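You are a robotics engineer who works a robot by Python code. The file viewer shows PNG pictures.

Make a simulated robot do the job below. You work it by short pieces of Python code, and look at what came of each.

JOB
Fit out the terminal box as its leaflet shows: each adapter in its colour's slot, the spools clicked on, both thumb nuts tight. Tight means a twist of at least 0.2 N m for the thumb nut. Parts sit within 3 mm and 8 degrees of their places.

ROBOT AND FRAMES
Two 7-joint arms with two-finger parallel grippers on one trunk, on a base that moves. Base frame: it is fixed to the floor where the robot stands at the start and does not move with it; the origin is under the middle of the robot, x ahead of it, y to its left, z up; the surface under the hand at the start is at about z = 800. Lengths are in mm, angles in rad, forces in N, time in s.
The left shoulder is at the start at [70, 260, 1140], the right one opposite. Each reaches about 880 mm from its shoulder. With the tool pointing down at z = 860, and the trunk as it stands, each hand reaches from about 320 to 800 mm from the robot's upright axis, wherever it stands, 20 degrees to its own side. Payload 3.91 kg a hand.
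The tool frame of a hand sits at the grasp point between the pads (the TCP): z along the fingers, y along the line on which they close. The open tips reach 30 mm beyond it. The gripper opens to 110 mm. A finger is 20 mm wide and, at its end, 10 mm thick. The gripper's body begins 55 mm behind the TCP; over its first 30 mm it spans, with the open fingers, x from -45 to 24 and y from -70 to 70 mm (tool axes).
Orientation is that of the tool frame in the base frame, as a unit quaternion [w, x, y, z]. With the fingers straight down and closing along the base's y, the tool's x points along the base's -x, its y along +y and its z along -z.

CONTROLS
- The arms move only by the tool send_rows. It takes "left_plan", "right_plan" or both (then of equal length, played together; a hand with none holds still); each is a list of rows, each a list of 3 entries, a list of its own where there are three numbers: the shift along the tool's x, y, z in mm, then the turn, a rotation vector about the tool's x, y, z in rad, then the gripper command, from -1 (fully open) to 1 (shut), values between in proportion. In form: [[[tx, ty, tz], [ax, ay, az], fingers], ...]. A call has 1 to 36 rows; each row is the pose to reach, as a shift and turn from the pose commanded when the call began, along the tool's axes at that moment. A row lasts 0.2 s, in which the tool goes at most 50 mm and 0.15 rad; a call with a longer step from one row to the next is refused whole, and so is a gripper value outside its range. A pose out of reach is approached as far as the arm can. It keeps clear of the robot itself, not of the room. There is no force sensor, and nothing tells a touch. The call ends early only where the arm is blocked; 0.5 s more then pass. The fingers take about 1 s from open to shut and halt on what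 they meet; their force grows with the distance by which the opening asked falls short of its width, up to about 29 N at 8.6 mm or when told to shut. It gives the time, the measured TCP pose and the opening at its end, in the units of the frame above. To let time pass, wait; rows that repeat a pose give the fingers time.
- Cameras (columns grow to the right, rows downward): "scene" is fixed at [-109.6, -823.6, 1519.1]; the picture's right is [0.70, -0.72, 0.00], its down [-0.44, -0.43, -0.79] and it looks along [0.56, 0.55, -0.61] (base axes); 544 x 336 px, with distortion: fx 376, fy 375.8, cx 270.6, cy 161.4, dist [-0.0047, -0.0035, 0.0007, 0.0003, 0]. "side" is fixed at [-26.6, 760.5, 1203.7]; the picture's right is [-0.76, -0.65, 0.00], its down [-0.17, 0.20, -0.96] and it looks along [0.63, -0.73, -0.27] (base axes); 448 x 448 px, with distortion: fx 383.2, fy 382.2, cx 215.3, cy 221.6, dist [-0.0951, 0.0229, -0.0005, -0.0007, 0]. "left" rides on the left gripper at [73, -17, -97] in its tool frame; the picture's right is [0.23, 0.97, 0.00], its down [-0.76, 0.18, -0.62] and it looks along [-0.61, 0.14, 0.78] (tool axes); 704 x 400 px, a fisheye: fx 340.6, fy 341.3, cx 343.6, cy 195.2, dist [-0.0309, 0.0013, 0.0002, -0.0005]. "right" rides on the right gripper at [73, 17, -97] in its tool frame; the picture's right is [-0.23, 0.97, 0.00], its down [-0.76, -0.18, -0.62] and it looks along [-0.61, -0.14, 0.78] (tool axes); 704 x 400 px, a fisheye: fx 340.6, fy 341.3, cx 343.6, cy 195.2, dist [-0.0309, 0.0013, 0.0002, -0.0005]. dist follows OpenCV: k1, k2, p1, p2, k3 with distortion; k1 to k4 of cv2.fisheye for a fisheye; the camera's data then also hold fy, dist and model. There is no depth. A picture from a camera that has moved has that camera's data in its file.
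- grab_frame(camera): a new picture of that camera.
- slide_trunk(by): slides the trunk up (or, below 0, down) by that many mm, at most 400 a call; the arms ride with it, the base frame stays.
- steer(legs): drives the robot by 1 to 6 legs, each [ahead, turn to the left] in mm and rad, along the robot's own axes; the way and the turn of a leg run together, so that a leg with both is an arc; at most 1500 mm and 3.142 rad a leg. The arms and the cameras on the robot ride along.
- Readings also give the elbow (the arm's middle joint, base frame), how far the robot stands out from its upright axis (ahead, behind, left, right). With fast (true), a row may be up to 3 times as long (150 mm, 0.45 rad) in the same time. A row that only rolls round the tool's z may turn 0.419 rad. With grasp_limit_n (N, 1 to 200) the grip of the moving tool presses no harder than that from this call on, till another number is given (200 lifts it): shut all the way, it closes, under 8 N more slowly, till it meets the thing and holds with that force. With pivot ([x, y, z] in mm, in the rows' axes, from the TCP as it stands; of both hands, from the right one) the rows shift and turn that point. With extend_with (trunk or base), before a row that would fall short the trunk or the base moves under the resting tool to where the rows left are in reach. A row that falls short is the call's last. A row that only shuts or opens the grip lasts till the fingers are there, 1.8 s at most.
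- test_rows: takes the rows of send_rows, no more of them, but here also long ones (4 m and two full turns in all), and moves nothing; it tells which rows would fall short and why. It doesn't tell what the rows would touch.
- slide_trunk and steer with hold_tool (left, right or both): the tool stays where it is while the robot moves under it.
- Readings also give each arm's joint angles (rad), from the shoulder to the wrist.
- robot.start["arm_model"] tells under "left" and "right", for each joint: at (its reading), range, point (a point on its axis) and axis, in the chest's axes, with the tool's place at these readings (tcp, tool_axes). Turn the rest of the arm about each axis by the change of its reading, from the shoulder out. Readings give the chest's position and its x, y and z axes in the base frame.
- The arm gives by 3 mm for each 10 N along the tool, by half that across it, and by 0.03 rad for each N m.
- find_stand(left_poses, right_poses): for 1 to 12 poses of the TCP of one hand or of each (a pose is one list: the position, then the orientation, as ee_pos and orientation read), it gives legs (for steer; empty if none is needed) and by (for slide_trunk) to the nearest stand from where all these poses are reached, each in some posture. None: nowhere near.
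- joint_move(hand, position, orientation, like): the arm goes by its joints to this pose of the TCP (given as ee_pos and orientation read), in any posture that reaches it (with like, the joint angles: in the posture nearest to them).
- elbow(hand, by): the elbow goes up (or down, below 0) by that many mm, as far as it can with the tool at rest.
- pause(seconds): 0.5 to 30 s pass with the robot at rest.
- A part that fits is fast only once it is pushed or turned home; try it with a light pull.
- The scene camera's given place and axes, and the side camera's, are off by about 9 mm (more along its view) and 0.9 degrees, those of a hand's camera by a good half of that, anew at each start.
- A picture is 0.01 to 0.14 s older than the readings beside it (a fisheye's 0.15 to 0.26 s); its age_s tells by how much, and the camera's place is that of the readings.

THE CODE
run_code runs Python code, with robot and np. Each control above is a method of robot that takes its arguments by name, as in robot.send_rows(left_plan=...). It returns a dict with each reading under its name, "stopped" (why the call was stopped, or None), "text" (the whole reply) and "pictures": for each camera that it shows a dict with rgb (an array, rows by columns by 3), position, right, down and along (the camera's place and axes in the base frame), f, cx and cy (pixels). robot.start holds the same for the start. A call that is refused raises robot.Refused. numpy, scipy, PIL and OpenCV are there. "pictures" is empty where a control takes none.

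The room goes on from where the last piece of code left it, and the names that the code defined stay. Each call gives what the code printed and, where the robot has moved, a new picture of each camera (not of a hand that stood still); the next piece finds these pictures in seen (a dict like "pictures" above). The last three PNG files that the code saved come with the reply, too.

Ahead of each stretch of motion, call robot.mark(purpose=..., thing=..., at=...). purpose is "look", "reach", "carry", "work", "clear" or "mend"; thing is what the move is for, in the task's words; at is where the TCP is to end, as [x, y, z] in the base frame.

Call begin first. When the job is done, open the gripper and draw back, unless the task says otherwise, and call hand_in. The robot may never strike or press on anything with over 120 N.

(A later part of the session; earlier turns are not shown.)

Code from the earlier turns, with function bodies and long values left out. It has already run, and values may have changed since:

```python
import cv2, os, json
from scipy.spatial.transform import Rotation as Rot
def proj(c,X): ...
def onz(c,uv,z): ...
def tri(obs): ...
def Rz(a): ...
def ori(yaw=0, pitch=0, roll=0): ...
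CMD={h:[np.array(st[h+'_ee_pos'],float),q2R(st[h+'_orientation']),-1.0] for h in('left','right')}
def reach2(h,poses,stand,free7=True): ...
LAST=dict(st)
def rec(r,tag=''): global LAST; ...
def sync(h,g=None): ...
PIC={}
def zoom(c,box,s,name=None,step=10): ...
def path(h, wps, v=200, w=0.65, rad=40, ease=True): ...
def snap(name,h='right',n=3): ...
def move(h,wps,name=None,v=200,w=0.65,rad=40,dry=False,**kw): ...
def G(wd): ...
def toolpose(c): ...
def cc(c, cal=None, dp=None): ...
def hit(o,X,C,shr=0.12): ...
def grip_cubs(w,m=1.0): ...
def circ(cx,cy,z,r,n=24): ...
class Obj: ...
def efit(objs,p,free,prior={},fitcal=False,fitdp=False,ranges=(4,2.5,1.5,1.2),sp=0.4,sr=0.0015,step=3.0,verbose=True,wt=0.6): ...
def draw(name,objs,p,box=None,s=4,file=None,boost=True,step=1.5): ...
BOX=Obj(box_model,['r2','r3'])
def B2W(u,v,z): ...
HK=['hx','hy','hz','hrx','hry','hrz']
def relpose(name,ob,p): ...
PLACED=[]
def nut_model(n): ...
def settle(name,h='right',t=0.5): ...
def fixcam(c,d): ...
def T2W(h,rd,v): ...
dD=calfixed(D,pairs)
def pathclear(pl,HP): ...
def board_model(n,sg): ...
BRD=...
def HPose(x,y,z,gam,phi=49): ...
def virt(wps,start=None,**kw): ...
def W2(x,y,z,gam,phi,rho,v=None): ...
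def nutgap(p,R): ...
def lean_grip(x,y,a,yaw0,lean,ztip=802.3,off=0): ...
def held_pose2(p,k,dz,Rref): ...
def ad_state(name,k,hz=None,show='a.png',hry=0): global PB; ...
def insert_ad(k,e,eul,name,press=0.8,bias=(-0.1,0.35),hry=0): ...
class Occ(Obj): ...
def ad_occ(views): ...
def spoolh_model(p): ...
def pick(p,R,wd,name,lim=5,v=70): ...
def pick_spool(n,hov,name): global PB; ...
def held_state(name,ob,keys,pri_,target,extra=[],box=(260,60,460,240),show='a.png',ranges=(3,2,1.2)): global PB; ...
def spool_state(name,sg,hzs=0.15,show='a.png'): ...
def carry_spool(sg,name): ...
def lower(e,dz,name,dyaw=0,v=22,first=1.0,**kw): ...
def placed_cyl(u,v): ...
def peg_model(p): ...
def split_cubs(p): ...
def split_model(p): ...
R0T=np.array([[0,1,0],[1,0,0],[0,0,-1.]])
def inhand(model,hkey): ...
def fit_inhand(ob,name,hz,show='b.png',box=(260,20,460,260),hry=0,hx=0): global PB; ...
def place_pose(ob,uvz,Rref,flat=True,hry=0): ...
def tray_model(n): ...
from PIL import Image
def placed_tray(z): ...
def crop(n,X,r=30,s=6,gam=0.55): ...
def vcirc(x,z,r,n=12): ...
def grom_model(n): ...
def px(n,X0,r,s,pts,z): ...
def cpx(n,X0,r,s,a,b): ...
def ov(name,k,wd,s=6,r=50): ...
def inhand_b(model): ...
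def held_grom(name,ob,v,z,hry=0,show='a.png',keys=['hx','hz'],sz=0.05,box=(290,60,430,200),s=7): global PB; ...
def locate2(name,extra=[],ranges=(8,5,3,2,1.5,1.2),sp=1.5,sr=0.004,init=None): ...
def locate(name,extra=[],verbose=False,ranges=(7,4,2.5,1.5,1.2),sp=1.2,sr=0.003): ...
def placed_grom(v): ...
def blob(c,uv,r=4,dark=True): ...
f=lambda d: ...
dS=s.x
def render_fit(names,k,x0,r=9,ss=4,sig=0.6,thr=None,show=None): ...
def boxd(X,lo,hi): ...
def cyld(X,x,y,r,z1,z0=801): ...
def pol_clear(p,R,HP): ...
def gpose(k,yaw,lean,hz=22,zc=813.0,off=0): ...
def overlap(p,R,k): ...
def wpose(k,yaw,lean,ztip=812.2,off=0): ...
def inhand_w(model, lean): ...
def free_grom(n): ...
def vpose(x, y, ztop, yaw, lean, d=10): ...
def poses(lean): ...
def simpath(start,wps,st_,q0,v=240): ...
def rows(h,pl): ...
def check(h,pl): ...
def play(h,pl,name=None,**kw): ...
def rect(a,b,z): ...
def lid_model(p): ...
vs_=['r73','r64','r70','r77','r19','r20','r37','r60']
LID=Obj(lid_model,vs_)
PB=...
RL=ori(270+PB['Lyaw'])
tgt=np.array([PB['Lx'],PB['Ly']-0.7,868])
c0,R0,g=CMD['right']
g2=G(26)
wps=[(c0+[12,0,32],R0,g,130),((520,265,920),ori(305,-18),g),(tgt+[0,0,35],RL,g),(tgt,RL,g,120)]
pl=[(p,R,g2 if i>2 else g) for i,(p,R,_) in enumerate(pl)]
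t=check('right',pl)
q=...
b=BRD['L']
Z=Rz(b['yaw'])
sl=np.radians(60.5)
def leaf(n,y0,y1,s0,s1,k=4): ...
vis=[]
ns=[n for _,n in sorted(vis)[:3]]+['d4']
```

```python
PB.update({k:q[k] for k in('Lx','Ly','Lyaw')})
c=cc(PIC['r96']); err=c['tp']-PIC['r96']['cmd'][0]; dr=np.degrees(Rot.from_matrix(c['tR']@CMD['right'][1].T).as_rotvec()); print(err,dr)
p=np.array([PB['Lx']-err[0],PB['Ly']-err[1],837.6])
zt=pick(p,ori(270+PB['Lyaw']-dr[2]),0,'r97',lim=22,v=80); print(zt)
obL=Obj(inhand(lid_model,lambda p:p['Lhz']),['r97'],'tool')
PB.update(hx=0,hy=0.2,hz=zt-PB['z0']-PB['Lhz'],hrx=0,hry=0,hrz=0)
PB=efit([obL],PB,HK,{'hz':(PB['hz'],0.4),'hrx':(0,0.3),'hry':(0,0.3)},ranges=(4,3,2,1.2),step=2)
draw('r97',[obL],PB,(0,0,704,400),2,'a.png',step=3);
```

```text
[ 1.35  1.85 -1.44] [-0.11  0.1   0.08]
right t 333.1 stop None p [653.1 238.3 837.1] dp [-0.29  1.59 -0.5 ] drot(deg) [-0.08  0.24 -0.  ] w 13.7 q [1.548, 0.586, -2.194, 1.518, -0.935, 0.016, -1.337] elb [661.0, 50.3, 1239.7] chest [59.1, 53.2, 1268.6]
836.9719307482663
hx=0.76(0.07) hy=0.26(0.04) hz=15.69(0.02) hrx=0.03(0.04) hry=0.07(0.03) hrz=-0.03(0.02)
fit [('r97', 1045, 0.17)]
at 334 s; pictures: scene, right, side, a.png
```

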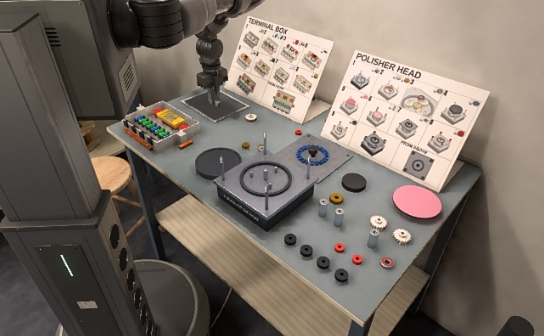

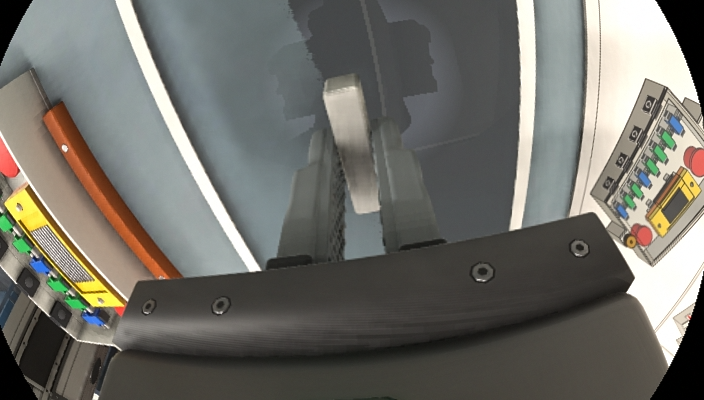

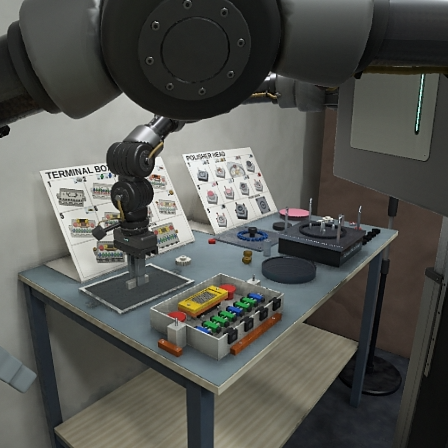

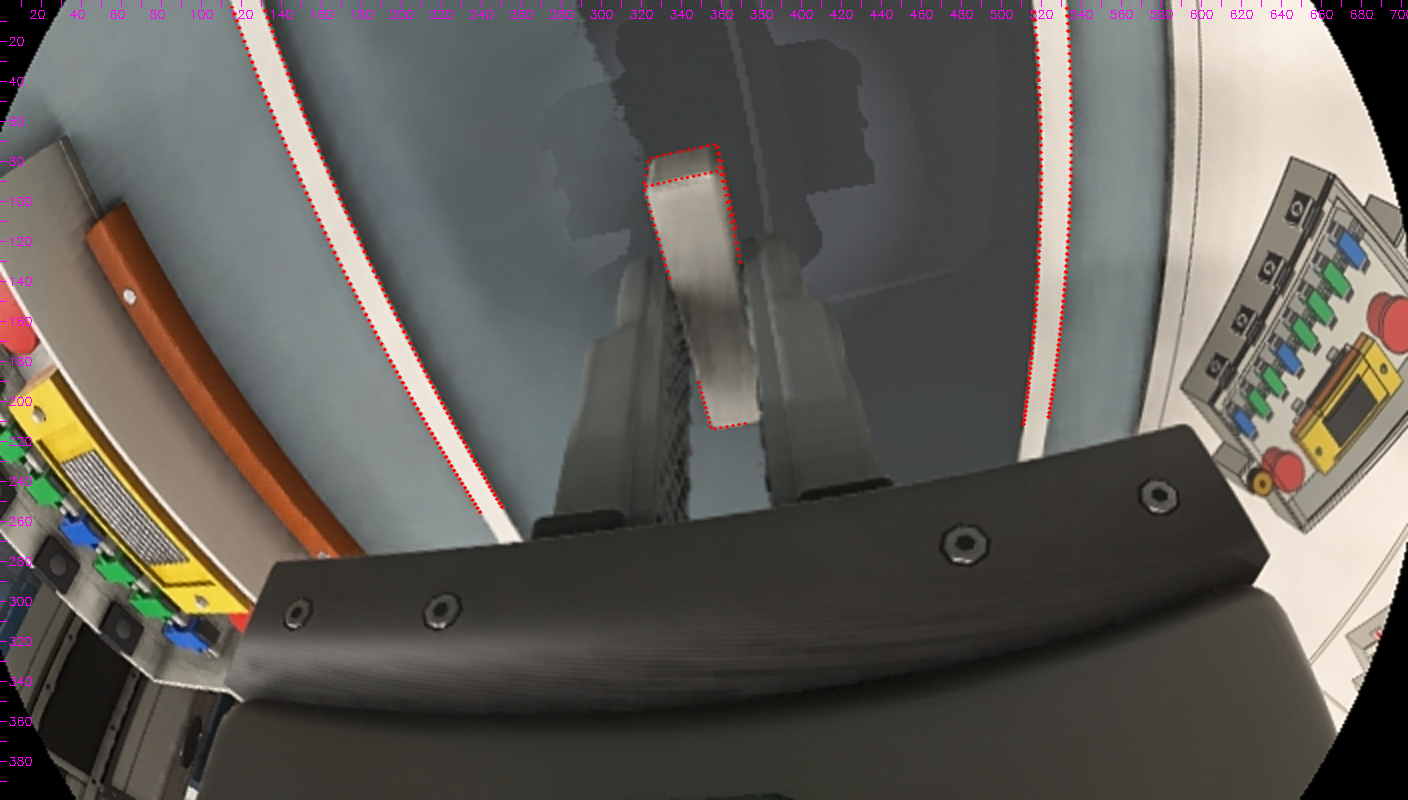

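```python
p,R=place_pose(obL,(0,0,862),ori(271)); p=p+[-0.5,-1.2,0.8]; print(p)
robot.mark(purpose='carry',thing='lid',at=[float(p[0]),float(p[1]),float(p[2]-20)])
c0,R0,g=CMD['right']
move('right',[(c0+[0,0,10],R0,g,50),(c0+[-15,0,78],R0,g,130),((p[0],p[1],916),R,g,180),(p,R,g,70)],v=180)
settle('r98')
PB=efit([obL],PB,HK,{},ranges=(4,3,2,1.2),step=2) if obL.views.__setitem__(0,'r98') is None else PB
locate('r98',[obL]+PLACED,verbose=True)
t,Rr,c=relpose('r98',obL,PB); eul=Rot.from_matrix(Rr).as_euler('ZYX',degrees=True); eul[0]=(eul[0]+90)%180-90; print(t,eul,c['tp']-CMD['right'][0])
draw('r98',[BOX,obL]+PLACED,PB,(60,0,620,300),2.5 if False else 2,'a.png',step=3);
snap('d6','side',n=8); zoom(PIC['d6'],(130,250,300,370),7,'b.png');
```

```text
[406.89 224.16 898.43]
right t 336.6 stop None p [409.  224.9 898.4] dp [ 2.11  0.74 -0.03] drot(deg) [ 0.    0.   -0.13] w 13.7 q [1.607, 0.283, -2.072, 2.238, -1.154, -0.267, -0.433] elb [608.9, 152.2, 1263.4] chest [59.8, 52.3, 1264.3]
hx=0.68(0.07) hy=0.28(0.04) hz=15.69(0.03) hrx=0.07(0.04) hry=0.15(0.04) hrz=-0.08(0.02)
fit [('r98', 1037, 0.23)]

r98 dp-prior [-0.71  1.02 -0.41 -0.13  0.34 -0.22]
fit [('r98', 502, 0.32), ('r98', 53, 0.5), ('r98', 99, 0.5), ('r98', 90, 0.64), ('r98', 59, 0.45), ('r98', 9, 0.31), ('r98', 1, 0.04), ('r98', 27, 0.39), ('r98', 23, 0.23), ('r98', 78, 0.51), ('r98', 277, 0.32), ('r98', 72, 0.4), ('r98', 65, 0.48), ('r98', 38, 0.36), ('r98', 95, 0.53)]
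[ -0.02  -0.41 862.89] [-0.25  0.39  0.05] [0.69 0.89 0.09]
at 337 s; pictures: scene, right, side, a.png, b.png
```

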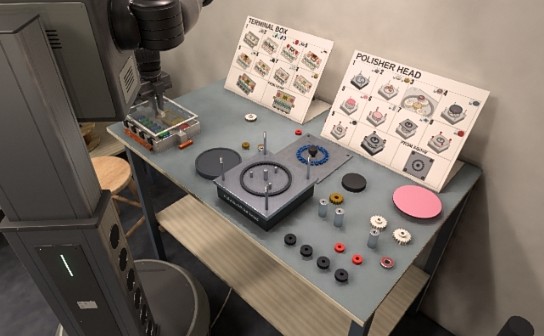

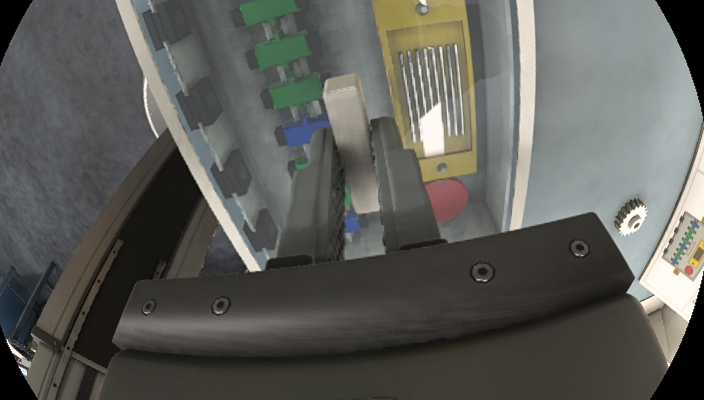

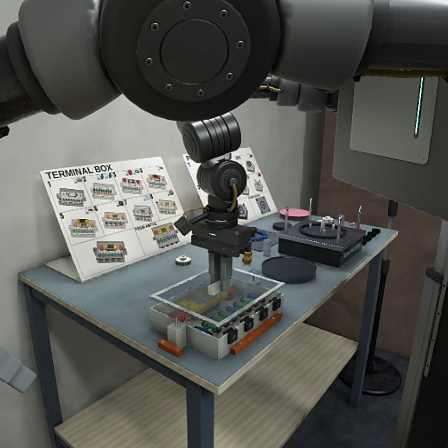

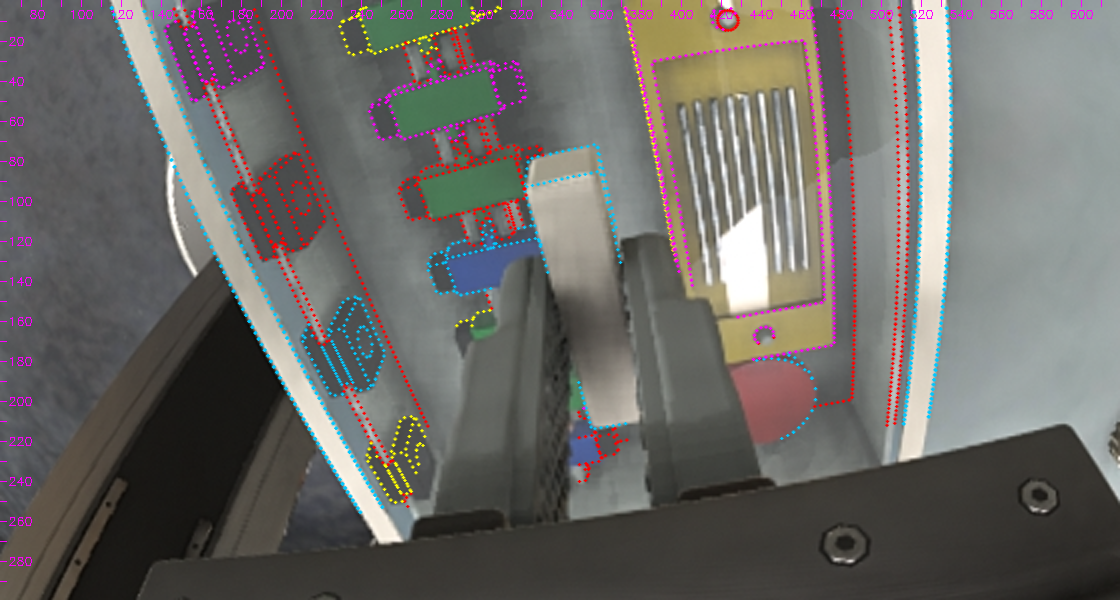

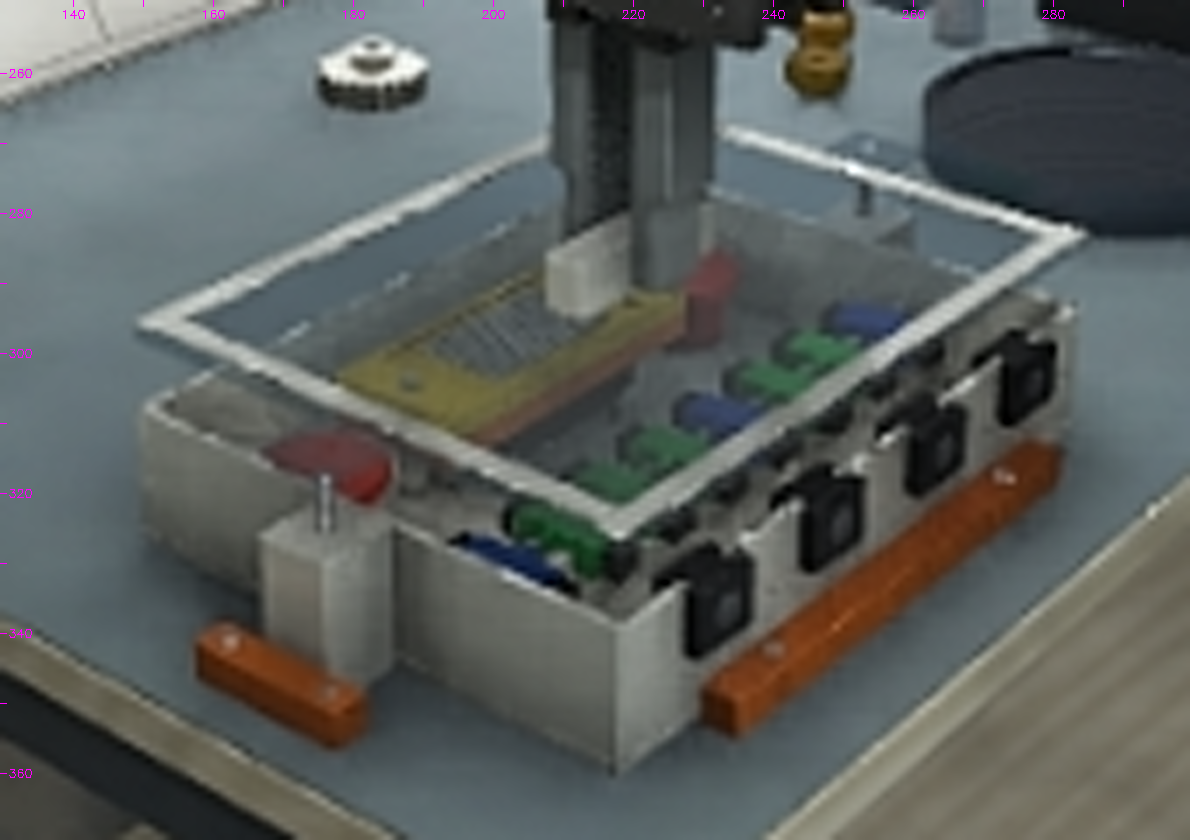

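```python
def lid_state(name,fit=True,show=None):
    global PB
    obL.views=[name]
    if fit: PB=efit([obL],PB,HK,{},ranges=(4,3,2,1.2),step=2,verbose=False)
    out=[]
    locate(name,[obL]+PLACED)
    for mode in(0,1):
        if mode:
            for o in PLACED+[obL]: o.passive=True
            efit([BOX,obL]+PLACED,PB,[],fitdp=[name],ranges=(2,1.5,1.2),sp=1.2,sr=0.003,verbose=False,step=2)
            for o in PLACED+[obL]: o.passive=False
        t,Rr,c=relpose(name,obL,PB); eul=Rot.from_matrix(Rr).as_euler('ZYX',degrees=True); eul[0]=(eul[0]+90)%180-90; print(mode,t,eul,'tool-cmd',c['tp']-CMD['right'][0]); out.append((t,eul))
    print('in hand',np.array([PB[a] for a in HK]))
    return out
snap('r98b',n=8); o=lid_state('r98b')
draw('r98b',[BOX,obL],PB,(110,0,550,280),3,'a.png',step=4);
```

```text
0 [ -0.01  -0.42 862.89] [-0.26  0.39  0.03] tool-cmd [0.69 0.9  0.08]
1 [ -0.46  -0.63 863.34] [-0.15  0.22  0.21] tool-cmd [0.14 0.56 0.54]
in hand [ 0.67  0.29 15.69  0.08  0.15 -0.07]
at 337 s; pictures: a.png
```

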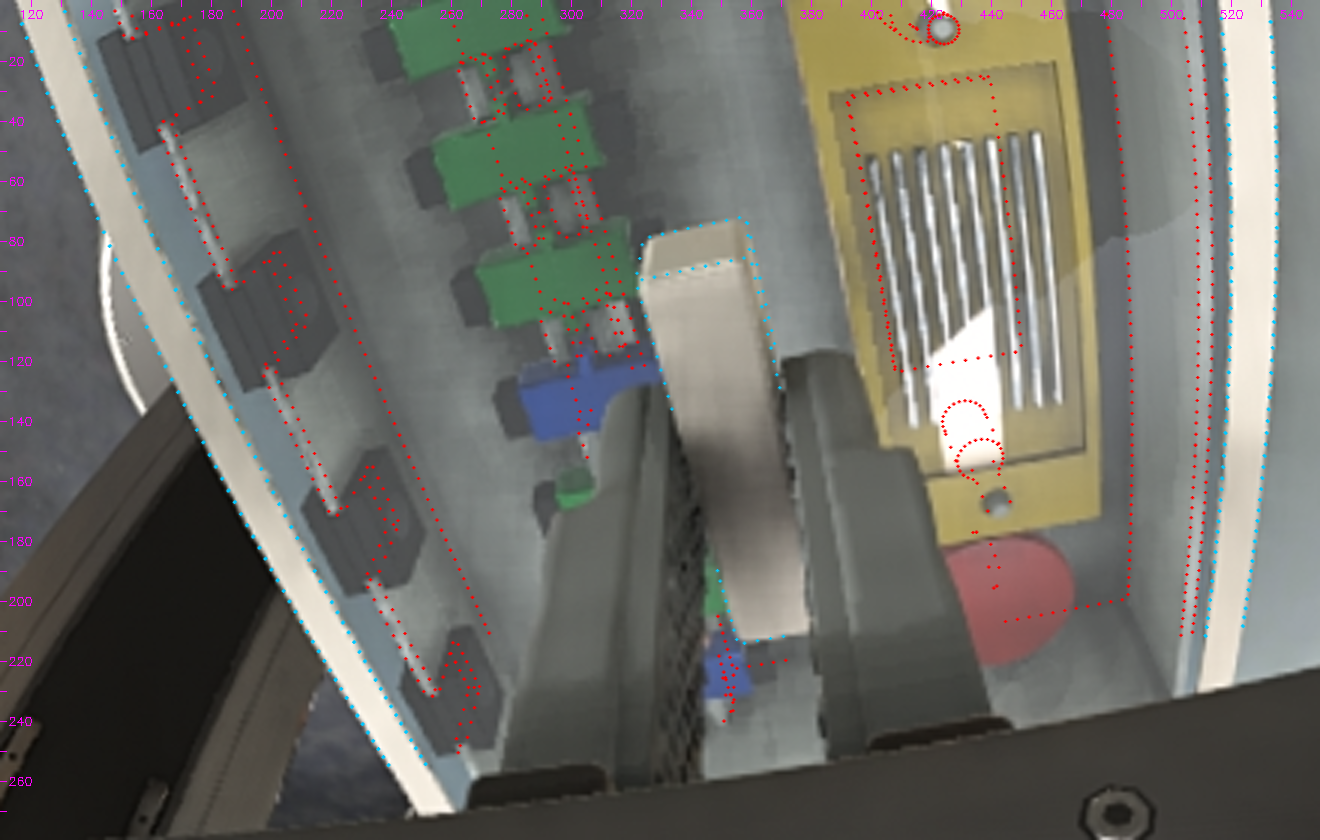

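```python
lower(np.array([-0.28,-0.5]),10.5,'r99',dyaw=0.2,v=14,first=1.0)
o=lid_state('r99')
snap('d7','side',n=8); zoom(PIC['d7'],(130,250,300,370),7,'b.png');
```

```text
right t 338.3 stop None p [408.2 225.1 888.7] dp [1.04 0.44 0.77] drot(deg) [ 0.    0.   -0.33] w 13.7 q [1.583, 0.283, -2.08, 2.217, -1.147, -0.288, -0.454] elb [607.5, 153.7, 1252.6] chest [59.3, 52.4, 1264.3]
0 [  0.4   -0.14 851.55] [-0.3   0.33 -0.14] tool-cmd [ 0.74  0.8  -0.62]
1 [  0.08  -0.01 851.24] [-0.02  0.01  0.13] tool-cmd [ 0.23  0.75 -0.94]
in hand [ 0.63  0.32 15.82  0.09  0.1  -0.01]
at 339 s; pictures: scene, right, side, b.png
```

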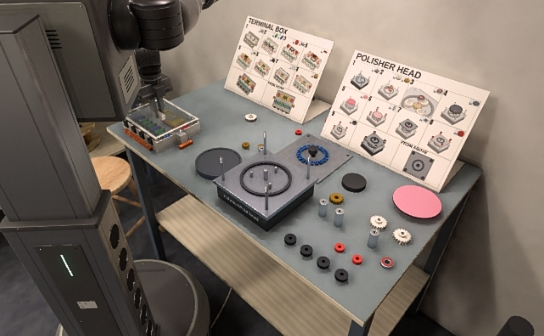

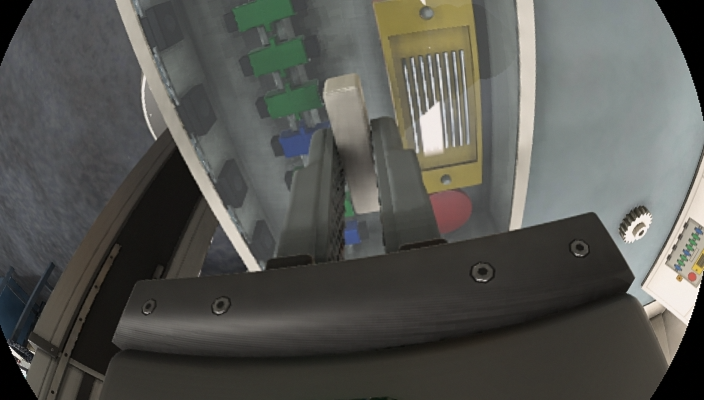

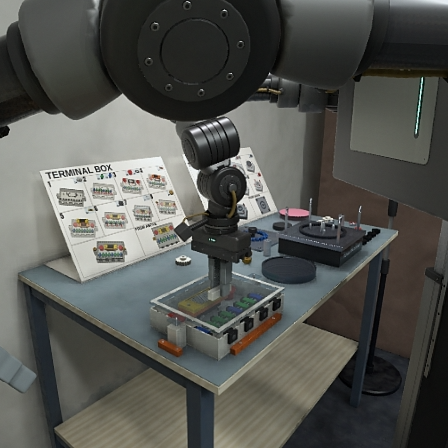

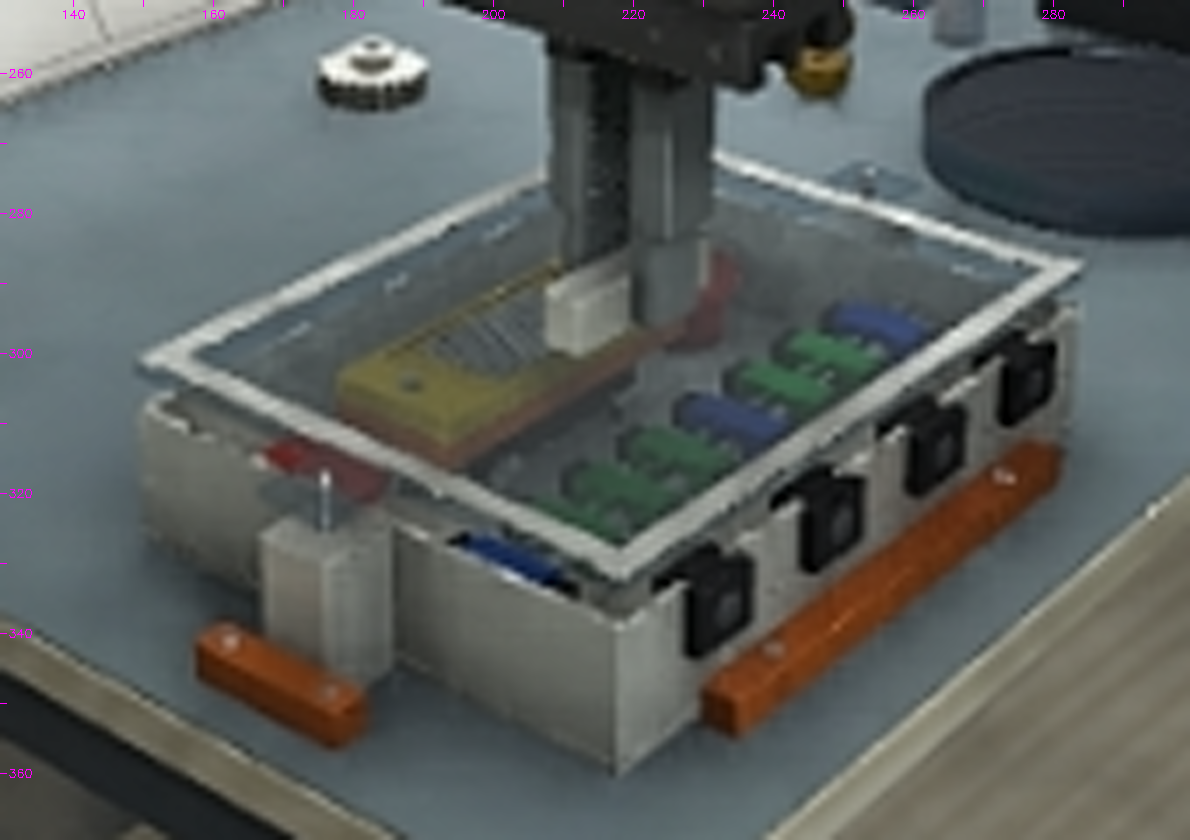

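```python
lower(np.array([0.1,0]),10.7,'r100',v=20,first=2.5)
o=lid_state('r100')
snap('d8','side',n=8); zoom(PIC['d8'],(130,250,300,370),7,'b.png');
```

```text
right t 339.8 stop None p [408.1 223.3 879.9] dp [ 1.04 -1.36  2.67] drot(deg) [-0.16 -0.    0.16] w 13.7 q [1.56, 0.281, -2.087, 2.196, -1.141, -0.3, -0.48] elb [605.7, 151.5, 1244.1] chest [59.6, 51.7, 1264.7]
0 [ -0.19  -0.4  843.38] [ 0.12  0.42 -0.06] tool-cmd [0.3  0.46 1.9 ]
1 [ -0.39  -0.91 843.4 ] [ 0.18  0.3  -0.11] tool-cmd [ 0.03 -0.04  1.92]
in hand [ 0.65  0.33 15.81  0.13  0.07  0.06]
at 340 s; pictures: scene, right, side, b.png
```

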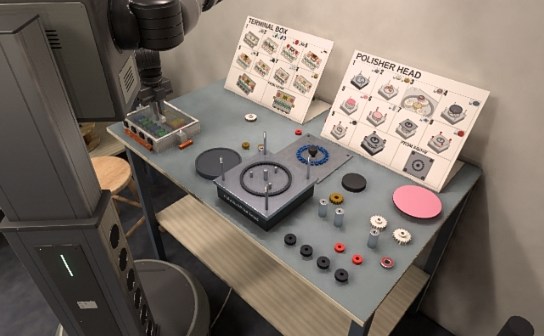

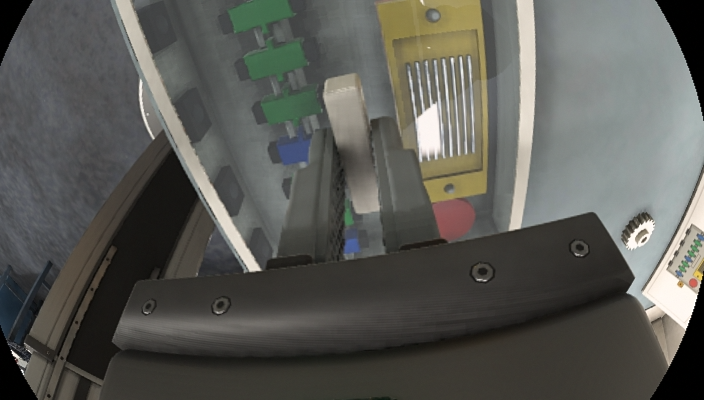

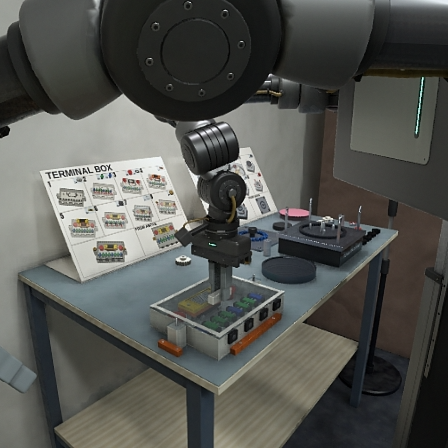

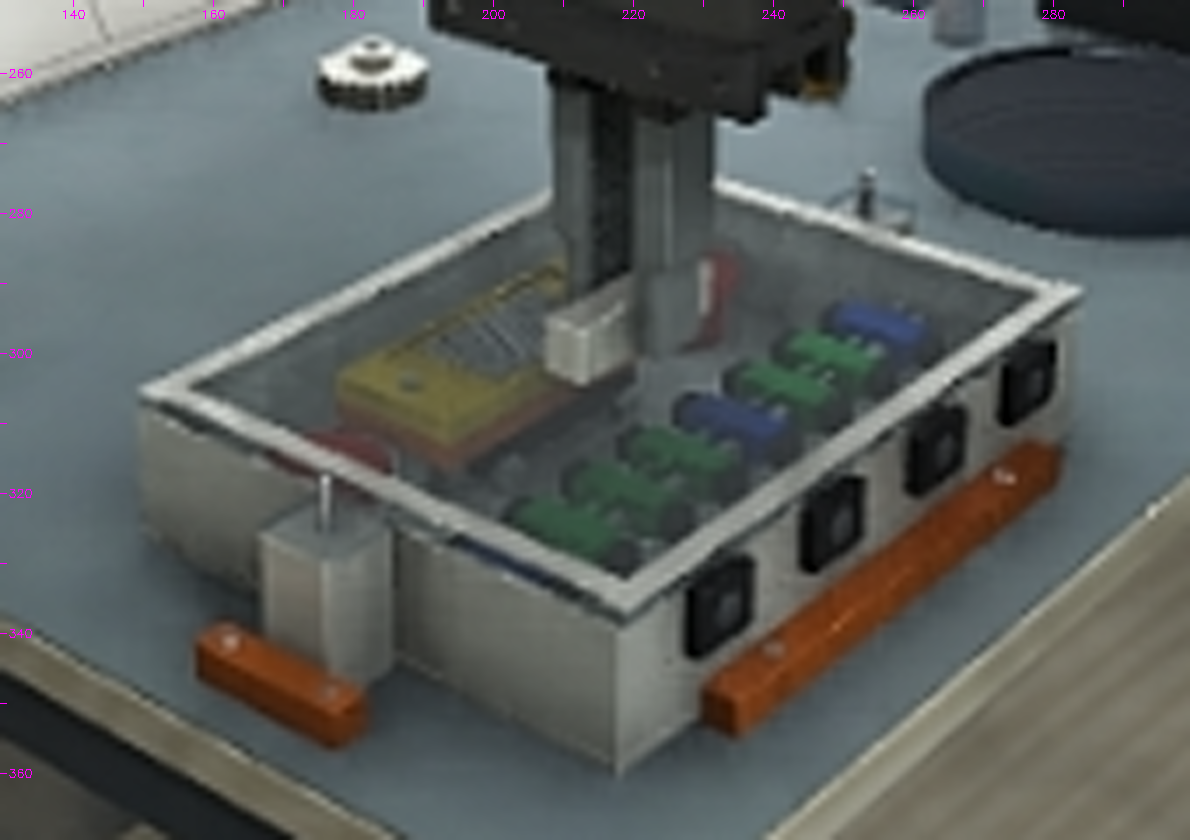

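```python
c0,R0,g=CMD['right']; c1=c0+[0,0,2.0]
robot.mark(purpose='clear',thing='lid',at=[float(c1[0]),float(c1[1]),float(c1[2]+110)])
play('right',[(c1,R0,g),(c1,R0,G(34)),(c1,R0,G(34))])
z_before=LAST['chest position'][2]
r=rec(robot.slide_trunk(by=110)); print(LAST['right_ee_pos'],LAST['chest position'],z_before,LAST['right_joint angles'])
settle('r101')
c=locate('r101',PLACED,verbose=True); print(c['tp'],toolpose(PIC['r101'])[0],LAST['right_ee_pos'],c1+[0,0,110])
snap('d9','side',n=8); snap('s4','scene',n=8)
zoom(PIC['d9'],(220,215,320,290),9,'a.png'); zoom(PIC['s4'],(225,120,300,175),10,'b.png');
```

```text
right t 341.4 stop None p [408.  223.5 879.7] dp [ 0.94 -1.16  0.47] drot(deg) [-0.16 -0.    0.16] w 33.8 q [1.56, 0.281, -2.087, 2.196, -1.143, -0.3, -0.478] elb [605.8, 154.5, 1246.2] chest [59.6, 51.9, 1264.5]
[407.8, 225.1, 988.3] [61.1, 53.6, 1373.1] 1264.5 [1.562, 0.281, -2.087, 2.196, -1.143, -0.298, -0.48]

r101 dp-prior [ 0.18  0.07  0.55  0.1   0.34 -0.19]
fit [('r101', 309, 0.43), ('r101', 10, 0.69), ('r101', 73, 0.5), ('r101', 74, 0.51), ('r101', 73, 0.48), ('r101', 66, 0.35), ('r101', 59, 0.35), ('r101', 58, 0.36), ('r101', 3, 0.34), ('r101', 74, 0.33), ('r101', 196, 0.25), ('r101', 58, 0.74), ('r101', 43, 0.36), ('r101', 11, 0.14), ('r101', 18, 0.45)]
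[408.1  225.38 988.95] [408.13 225.62 988.12] [407.7, 225.0, 988.7] [407.06 224.66 989.23]
at 344 s; pictures: scene, right, left, side, a.png, b.png
```

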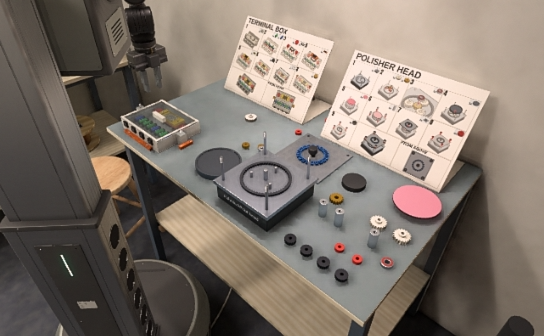

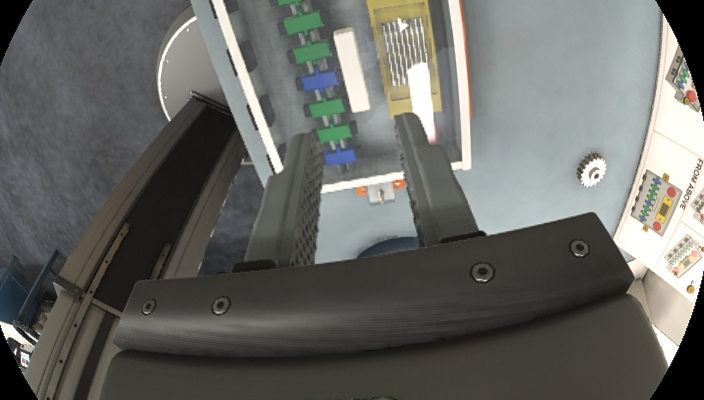

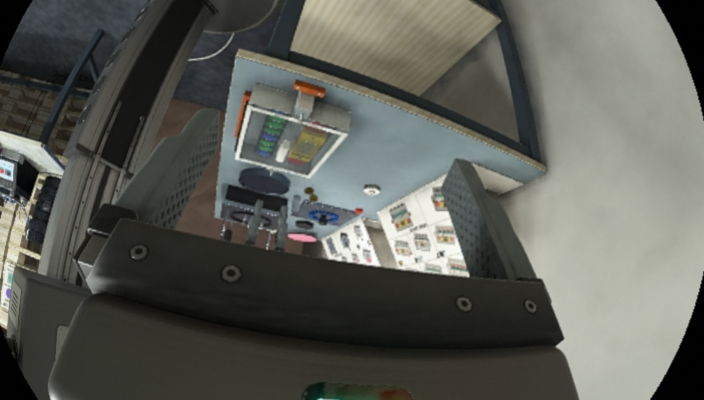

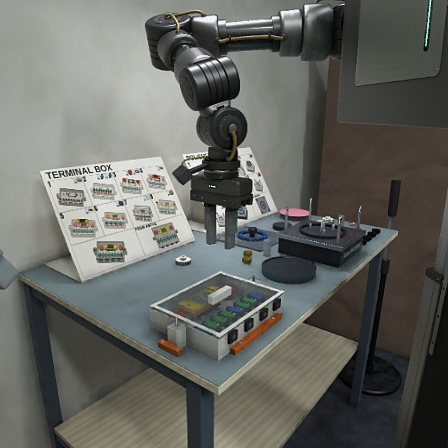

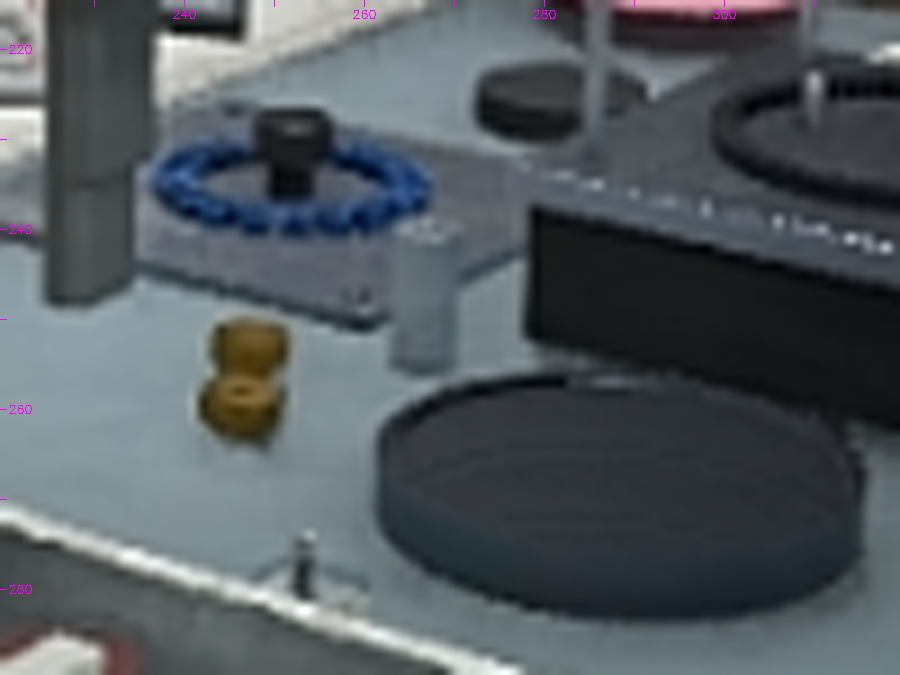

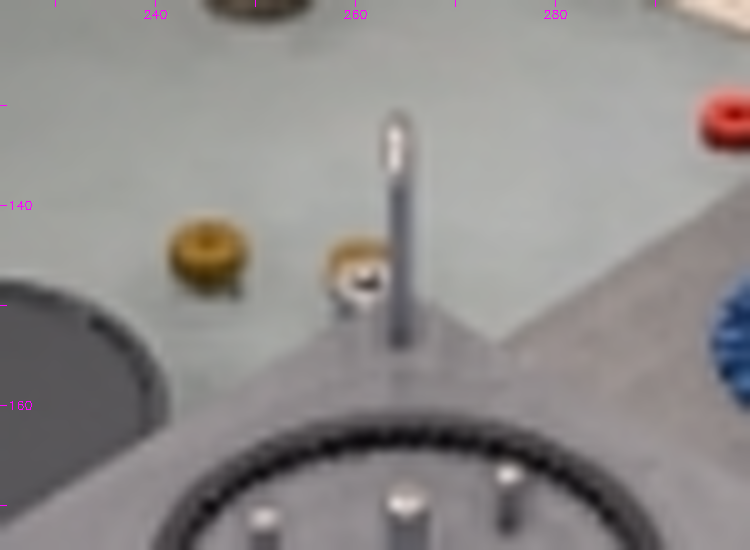

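```python
CMD['right']=[c1+[0.4,0.3,109.6],R0,G(34)]; sync('left'); stand=(59.5,52.5,47.85,1373.5)
Dc9=fixcam(PIC['d9'],dD); Sc4=fixcam(PIC['s4'],dS)
print('spacer top',tri([(Dc9,(266.7,240.3)),(Sc4,(261,147.7))]))
c66=cc(PIC['r66']); print('nut2',onz(c66,blob(c66,(490,36),8),814.6),'nut1',onz(c66,blob(c66,(546.5,113),6),814.6))
sL,sR=B2W(0,122.07,0),B2W(0,-122.07,0); print(sL,sR)
for nm,p in[('nut1',(544,-60,836)),('nut2',(578,-105,836)),('L',(sL[0],sL[1],882)),('R',(sR[0],sR[1],882))]:
    mg,Q,pts=reach2('right',[(np.array(p,float),ori(271))],stand); print(nm,mg.round(2),Q[0].round(2))
zoom(PIC['r67'],(470,0,610,175),6,'a.png');
```

```text
spacer top (array([ 532.99, -145.12,  847.45]), [array([-0., -0.]), array([-0.,  0.])])
nut2 [ 572.91 -104.71  814.6 ] nut1 [544.34 -60.2  814.6 ]
[405.22 348.17   0.  ] [410.05 104.07   0.  ]
nut1 [0.52] [ 0.58  1.24 -1.55  1.99 -0.75 -0.6  -1.85]
nut2 [0.6] [ 0.54  1.34 -1.55  1.91 -0.64 -0.47 -2.  ]
L [0.31] [ 1.25  0.1  -1.92  1.48 -1.16 -0.28 -0.95]
R [0.27] [ 1.11  0.56 -2.04  2.21 -1.2  -0.73 -0.73]
at 344 s; pictures: a.png
```

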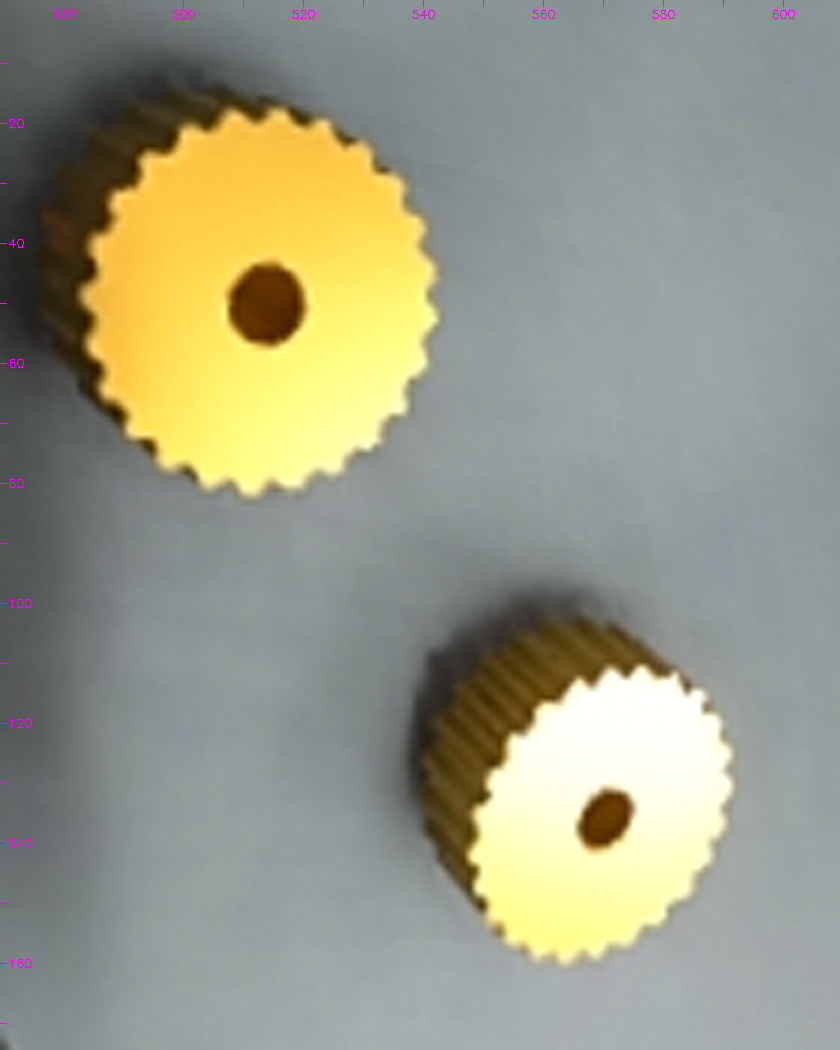

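```python
PB.update(n1x=544.3,n1y=-60,n2x=572.9,n2y=-104.7)
Rn=ori(300); tgt=np.array([PB['n1x']-0.3,PB['n1y']-0.3,858]); g=G(34)
robot.mark(purpose='reach',thing='thumb nut',at=[PB['n1x'],PB['n1y'],834])
move('right',[(tgt+[-4,12,45],Rn,g),(tgt,Rn,g,120)],v=230)
settle('r102')
N1=Obj(nut_model('n1'),['r102']); N2=Obj(nut_model('n2'),['r102'])
PB=efit([N1,N2],PB,['n1x','n1y','n2x','n2y'],ranges=(5,3,2,1.2),step=1)
c=cc(PIC['r102']); err=c['tp']-CMD['right'][0]; print(err,np.degrees(Rot.from_matrix(c['tR']@CMD['right'][1].T).as_rotvec()))
draw('r102',[N1,N2],PB,(290,70,440,230),6,'a.png',step=2.5);
```

```text
right t 346.3 stop None p [544.7 -61.5 858.2] dp [ 0.7 -1.2  0.2] drot(deg) [ 0.07  0.36 -0.  ] w 33.8 q [1.079, 1.237, -2.154, 2.063, -0.623, -0.567, -2.248] elb [640.0, -214.6, 1289.9] chest [58.8, 51.6, 1374.0]
n1x=544.70(0.05) n1y=-60.22(0.06) n2x=573.16(0.06) n2y=-104.79(0.07)
fit [('r102', 201, 0.48), ('r102', 179, 0.43)]
[-0.78  0.15  1.06] [ 0.    0.24 -0.01]
at 347 s; pictures: scene, right, side, a.png
```

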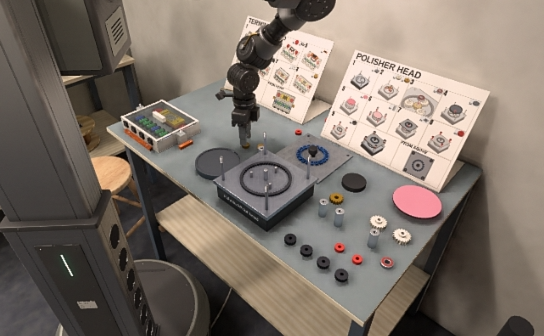

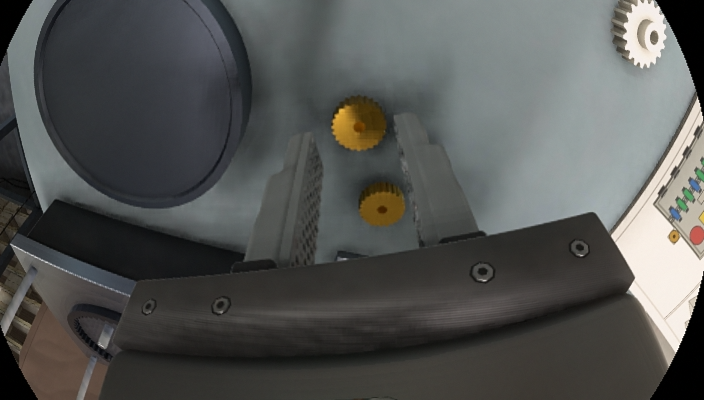

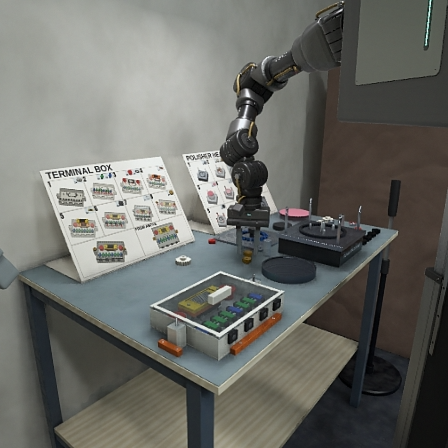

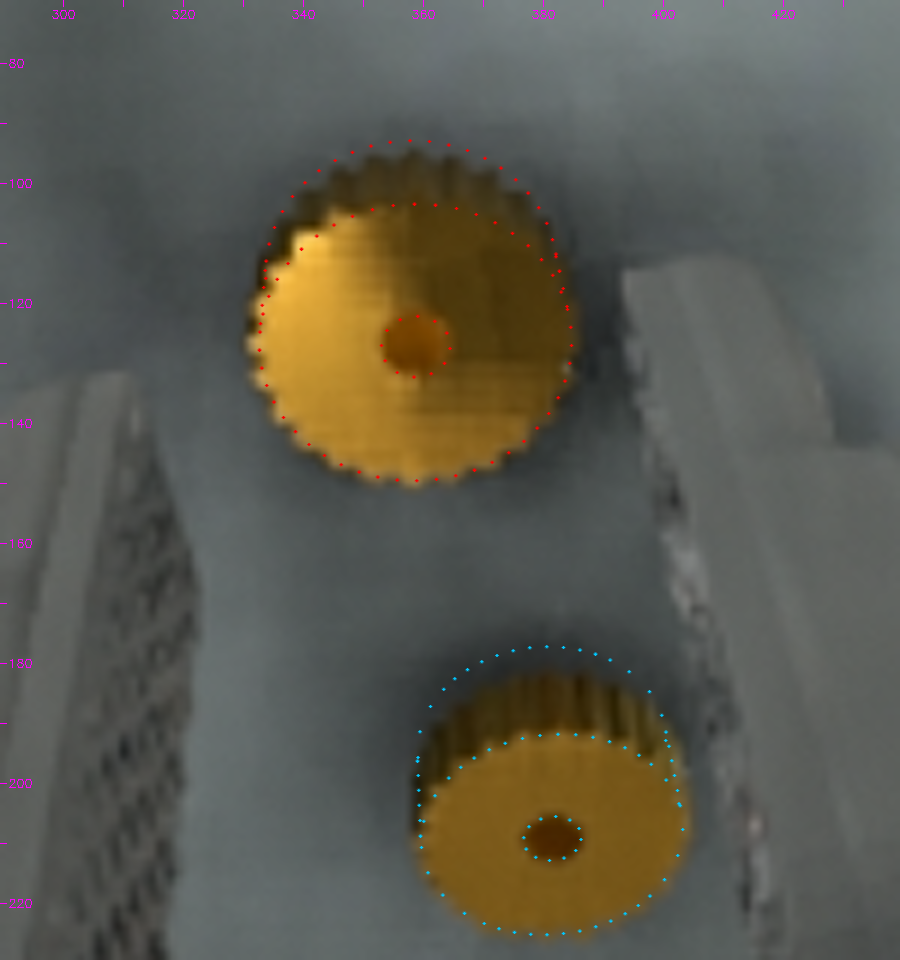

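```python
def nut_model(n):
    return lambda p: dict(R=np.eye(3),t=[p[n+'x'],p[n+'y'],p['z0']],cubs=[],cyl=[(0,0,p['nb'],p['nh'],p['nr'])],extra=[circ(0,0,p['nh'],p['nhr'],16)]*3)
PB.update(nb=3.5,nr=12.7)
vs_=['r66','r67','r71','r102']
N1=Obj(nut_model('n1'),vs_); N2=Obj(nut_model('n2'),['r66','r67','r102'])
PB=efit([N1,N2],PB,['n1x','n1y','n2x','n2y','nb','nh','nr','nhr'],ranges=(3,2,1.5,1.2),step=1,fitdp=vs_,sp=0.6)
c=cc(PIC['r102']); err=c['tp']-CMD['right'][0]; print(err, c['tR'].T@(np.array([PB['n1x'],PB['n1y'],PB['z0']+PB['nh']])-c['tp']))
a=draw('r102',[N1,N2],PB,(315,85,415,235),6,step=2.5); b=draw('r67',[N1,N2],PB,(470,10,600,160),6,step=2.5)
Image.fromarray(np.hstack([a,b])).save('a.png')
Image.fromarray(np.hstack([crop(n,(544.5,-60,808),14,12,0.6) for n in['r74b','r73','r77','d9']])).save('b.png')
```

```text
n1x=544.43(0.39) n1y=-59.54(0.33) n2x=572.97(0.34) n2y=-104.05(0.31) nb=5.09(0.58) nh=13.73(0.55) nr=12.81(0.05) nhr=2.73(0.02)
r66 dp-prior [-0.09  0.71 -0.24  0.    0.01 -0.06]
r67 dp-prior [ 0.03 -0.11  0.69  0.08  0.08 -0.02]
r71 dp-prior [ 0.19 -0.76 -0.1  -0.    0.02  0.04]
r102 dp-prior [-0.12  0.13 -0.38  0.02 -0.    0.01]
fit [('r66', 251, 0.29), ('r67', 288, 0.32), ('r71', 205, 0.24), ('r102', 324, 0.3), ('r66', 330, 0.29), ('r67', 351, 0.27), ('r102', 235, 0.29)]
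[-0.9   0.28  0.68] [-0.36  1.54 43.89]
Traceback (most recent call last):
  File "code159", line 10, in <module>
    Image.fromarray(np.hstack([crop(n,(544.5,-60,808),14,12,0.6) for n in['r74b','r73','r77','d9']])).save('b.png')
                               ~~~~^^^^^^^^^^^^^^^^^^^^^^^^^^^^^
  File "code101", line 5, in crop
    im=cv2.resize(im,None,fx=s,fy=s,interpolation=cv2.INTER_CUBIC).copy(); cv2.putText(im,n,(4,16),0,0.55,(255,0,255),2); return im
       ~~~~~~~~~~^^^^^^^^^^^^^^^^^^^^^^^^^^^^^^^^^^^^^^^^^^^^^^^^^
cv2.error: OpenCV(4.12.0) /io/opencv/modules/imgproc/src/resize.cpp:4208: error: (-215:Assertion failed) !ssize.empty() in function 'resize'
at 347 s; pictures: a.png
```

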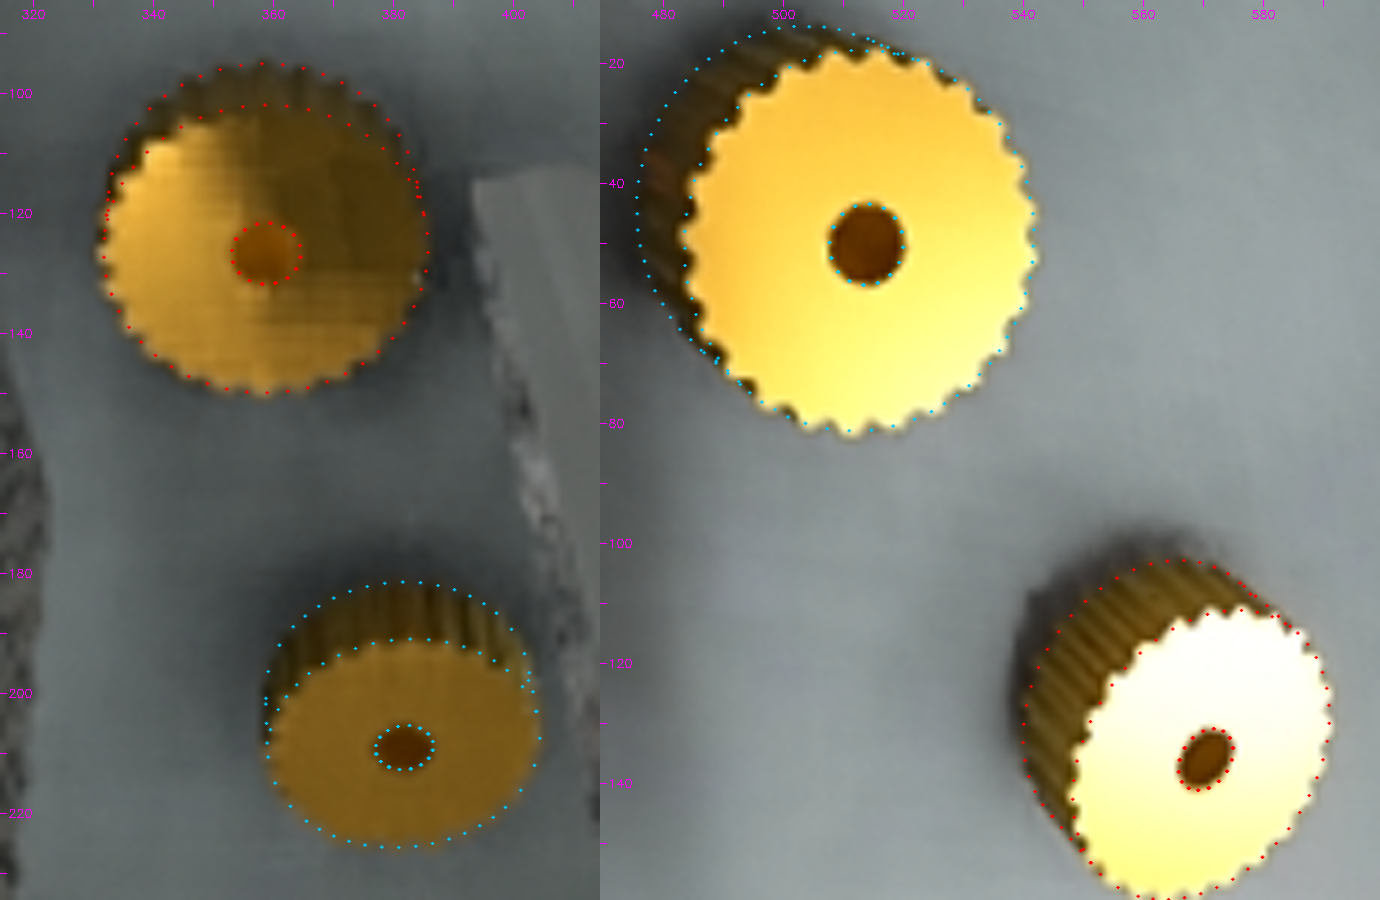

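```python
c0,R0,g=CMD['right']; rel=c['tR'].T@(np.array([PB['n1x'],PB['n1y'],PB['z0']+PB['nh']])-c['tp'])
p=c0+c['tR']@(rel-[0,0.2,20.3]); print(p)
zt=pick(p,R0,0,'r103',lim=14,v=70)
def nut_inhand(p):
    o=dict(nut_model('n1')(p)); Q=Rot.from_rotvec(np.radians([p['hrx'],p['hry'],0])).as_matrix()@R0T
    o.update(R=Q,t=np.array([p['hx'],p['hy'],p['hz']])-Q@[0,0,p['nh']]); return o
obN=Obj(nut_inhand,['r103'],'tool')
PB.update(hx=0,hy=0.2,hz=20.3,hrx=0,hry=0,hrz=0); print(zt,zt-PB['z0']-PB['nh'])
PB=efit([obN],PB,['hx','hy','hz'],{'hz':(20.3,0.4)},ranges=(3,2,1.2),step=1)
draw('r103',[obN],PB,(305,100,410,200),8,'a.png',step=2.5);
```

```text
[545.24 -59.93 834.41]
right t 348.9 stop None p [544.6 -60.9 833.7] dp [-0.64 -0.97 -0.71] drot(deg) [ 0.02  0.26 -0.  ] w 23.8 q [1.021, 1.196, -2.152, 1.99, -0.553, -0.553, -2.283] elb [640.8, -201.5, 1274.2] chest [58.8, 52.1, 1374.0]
833.9090125223091 19.126219428987902
hx=0.63(0.17) hy=0.13(0.08) hz=20.62(0.29)
fit [('r103', 232, 0.34)]
at 349 s; pictures: scene, right, side, a.png
```

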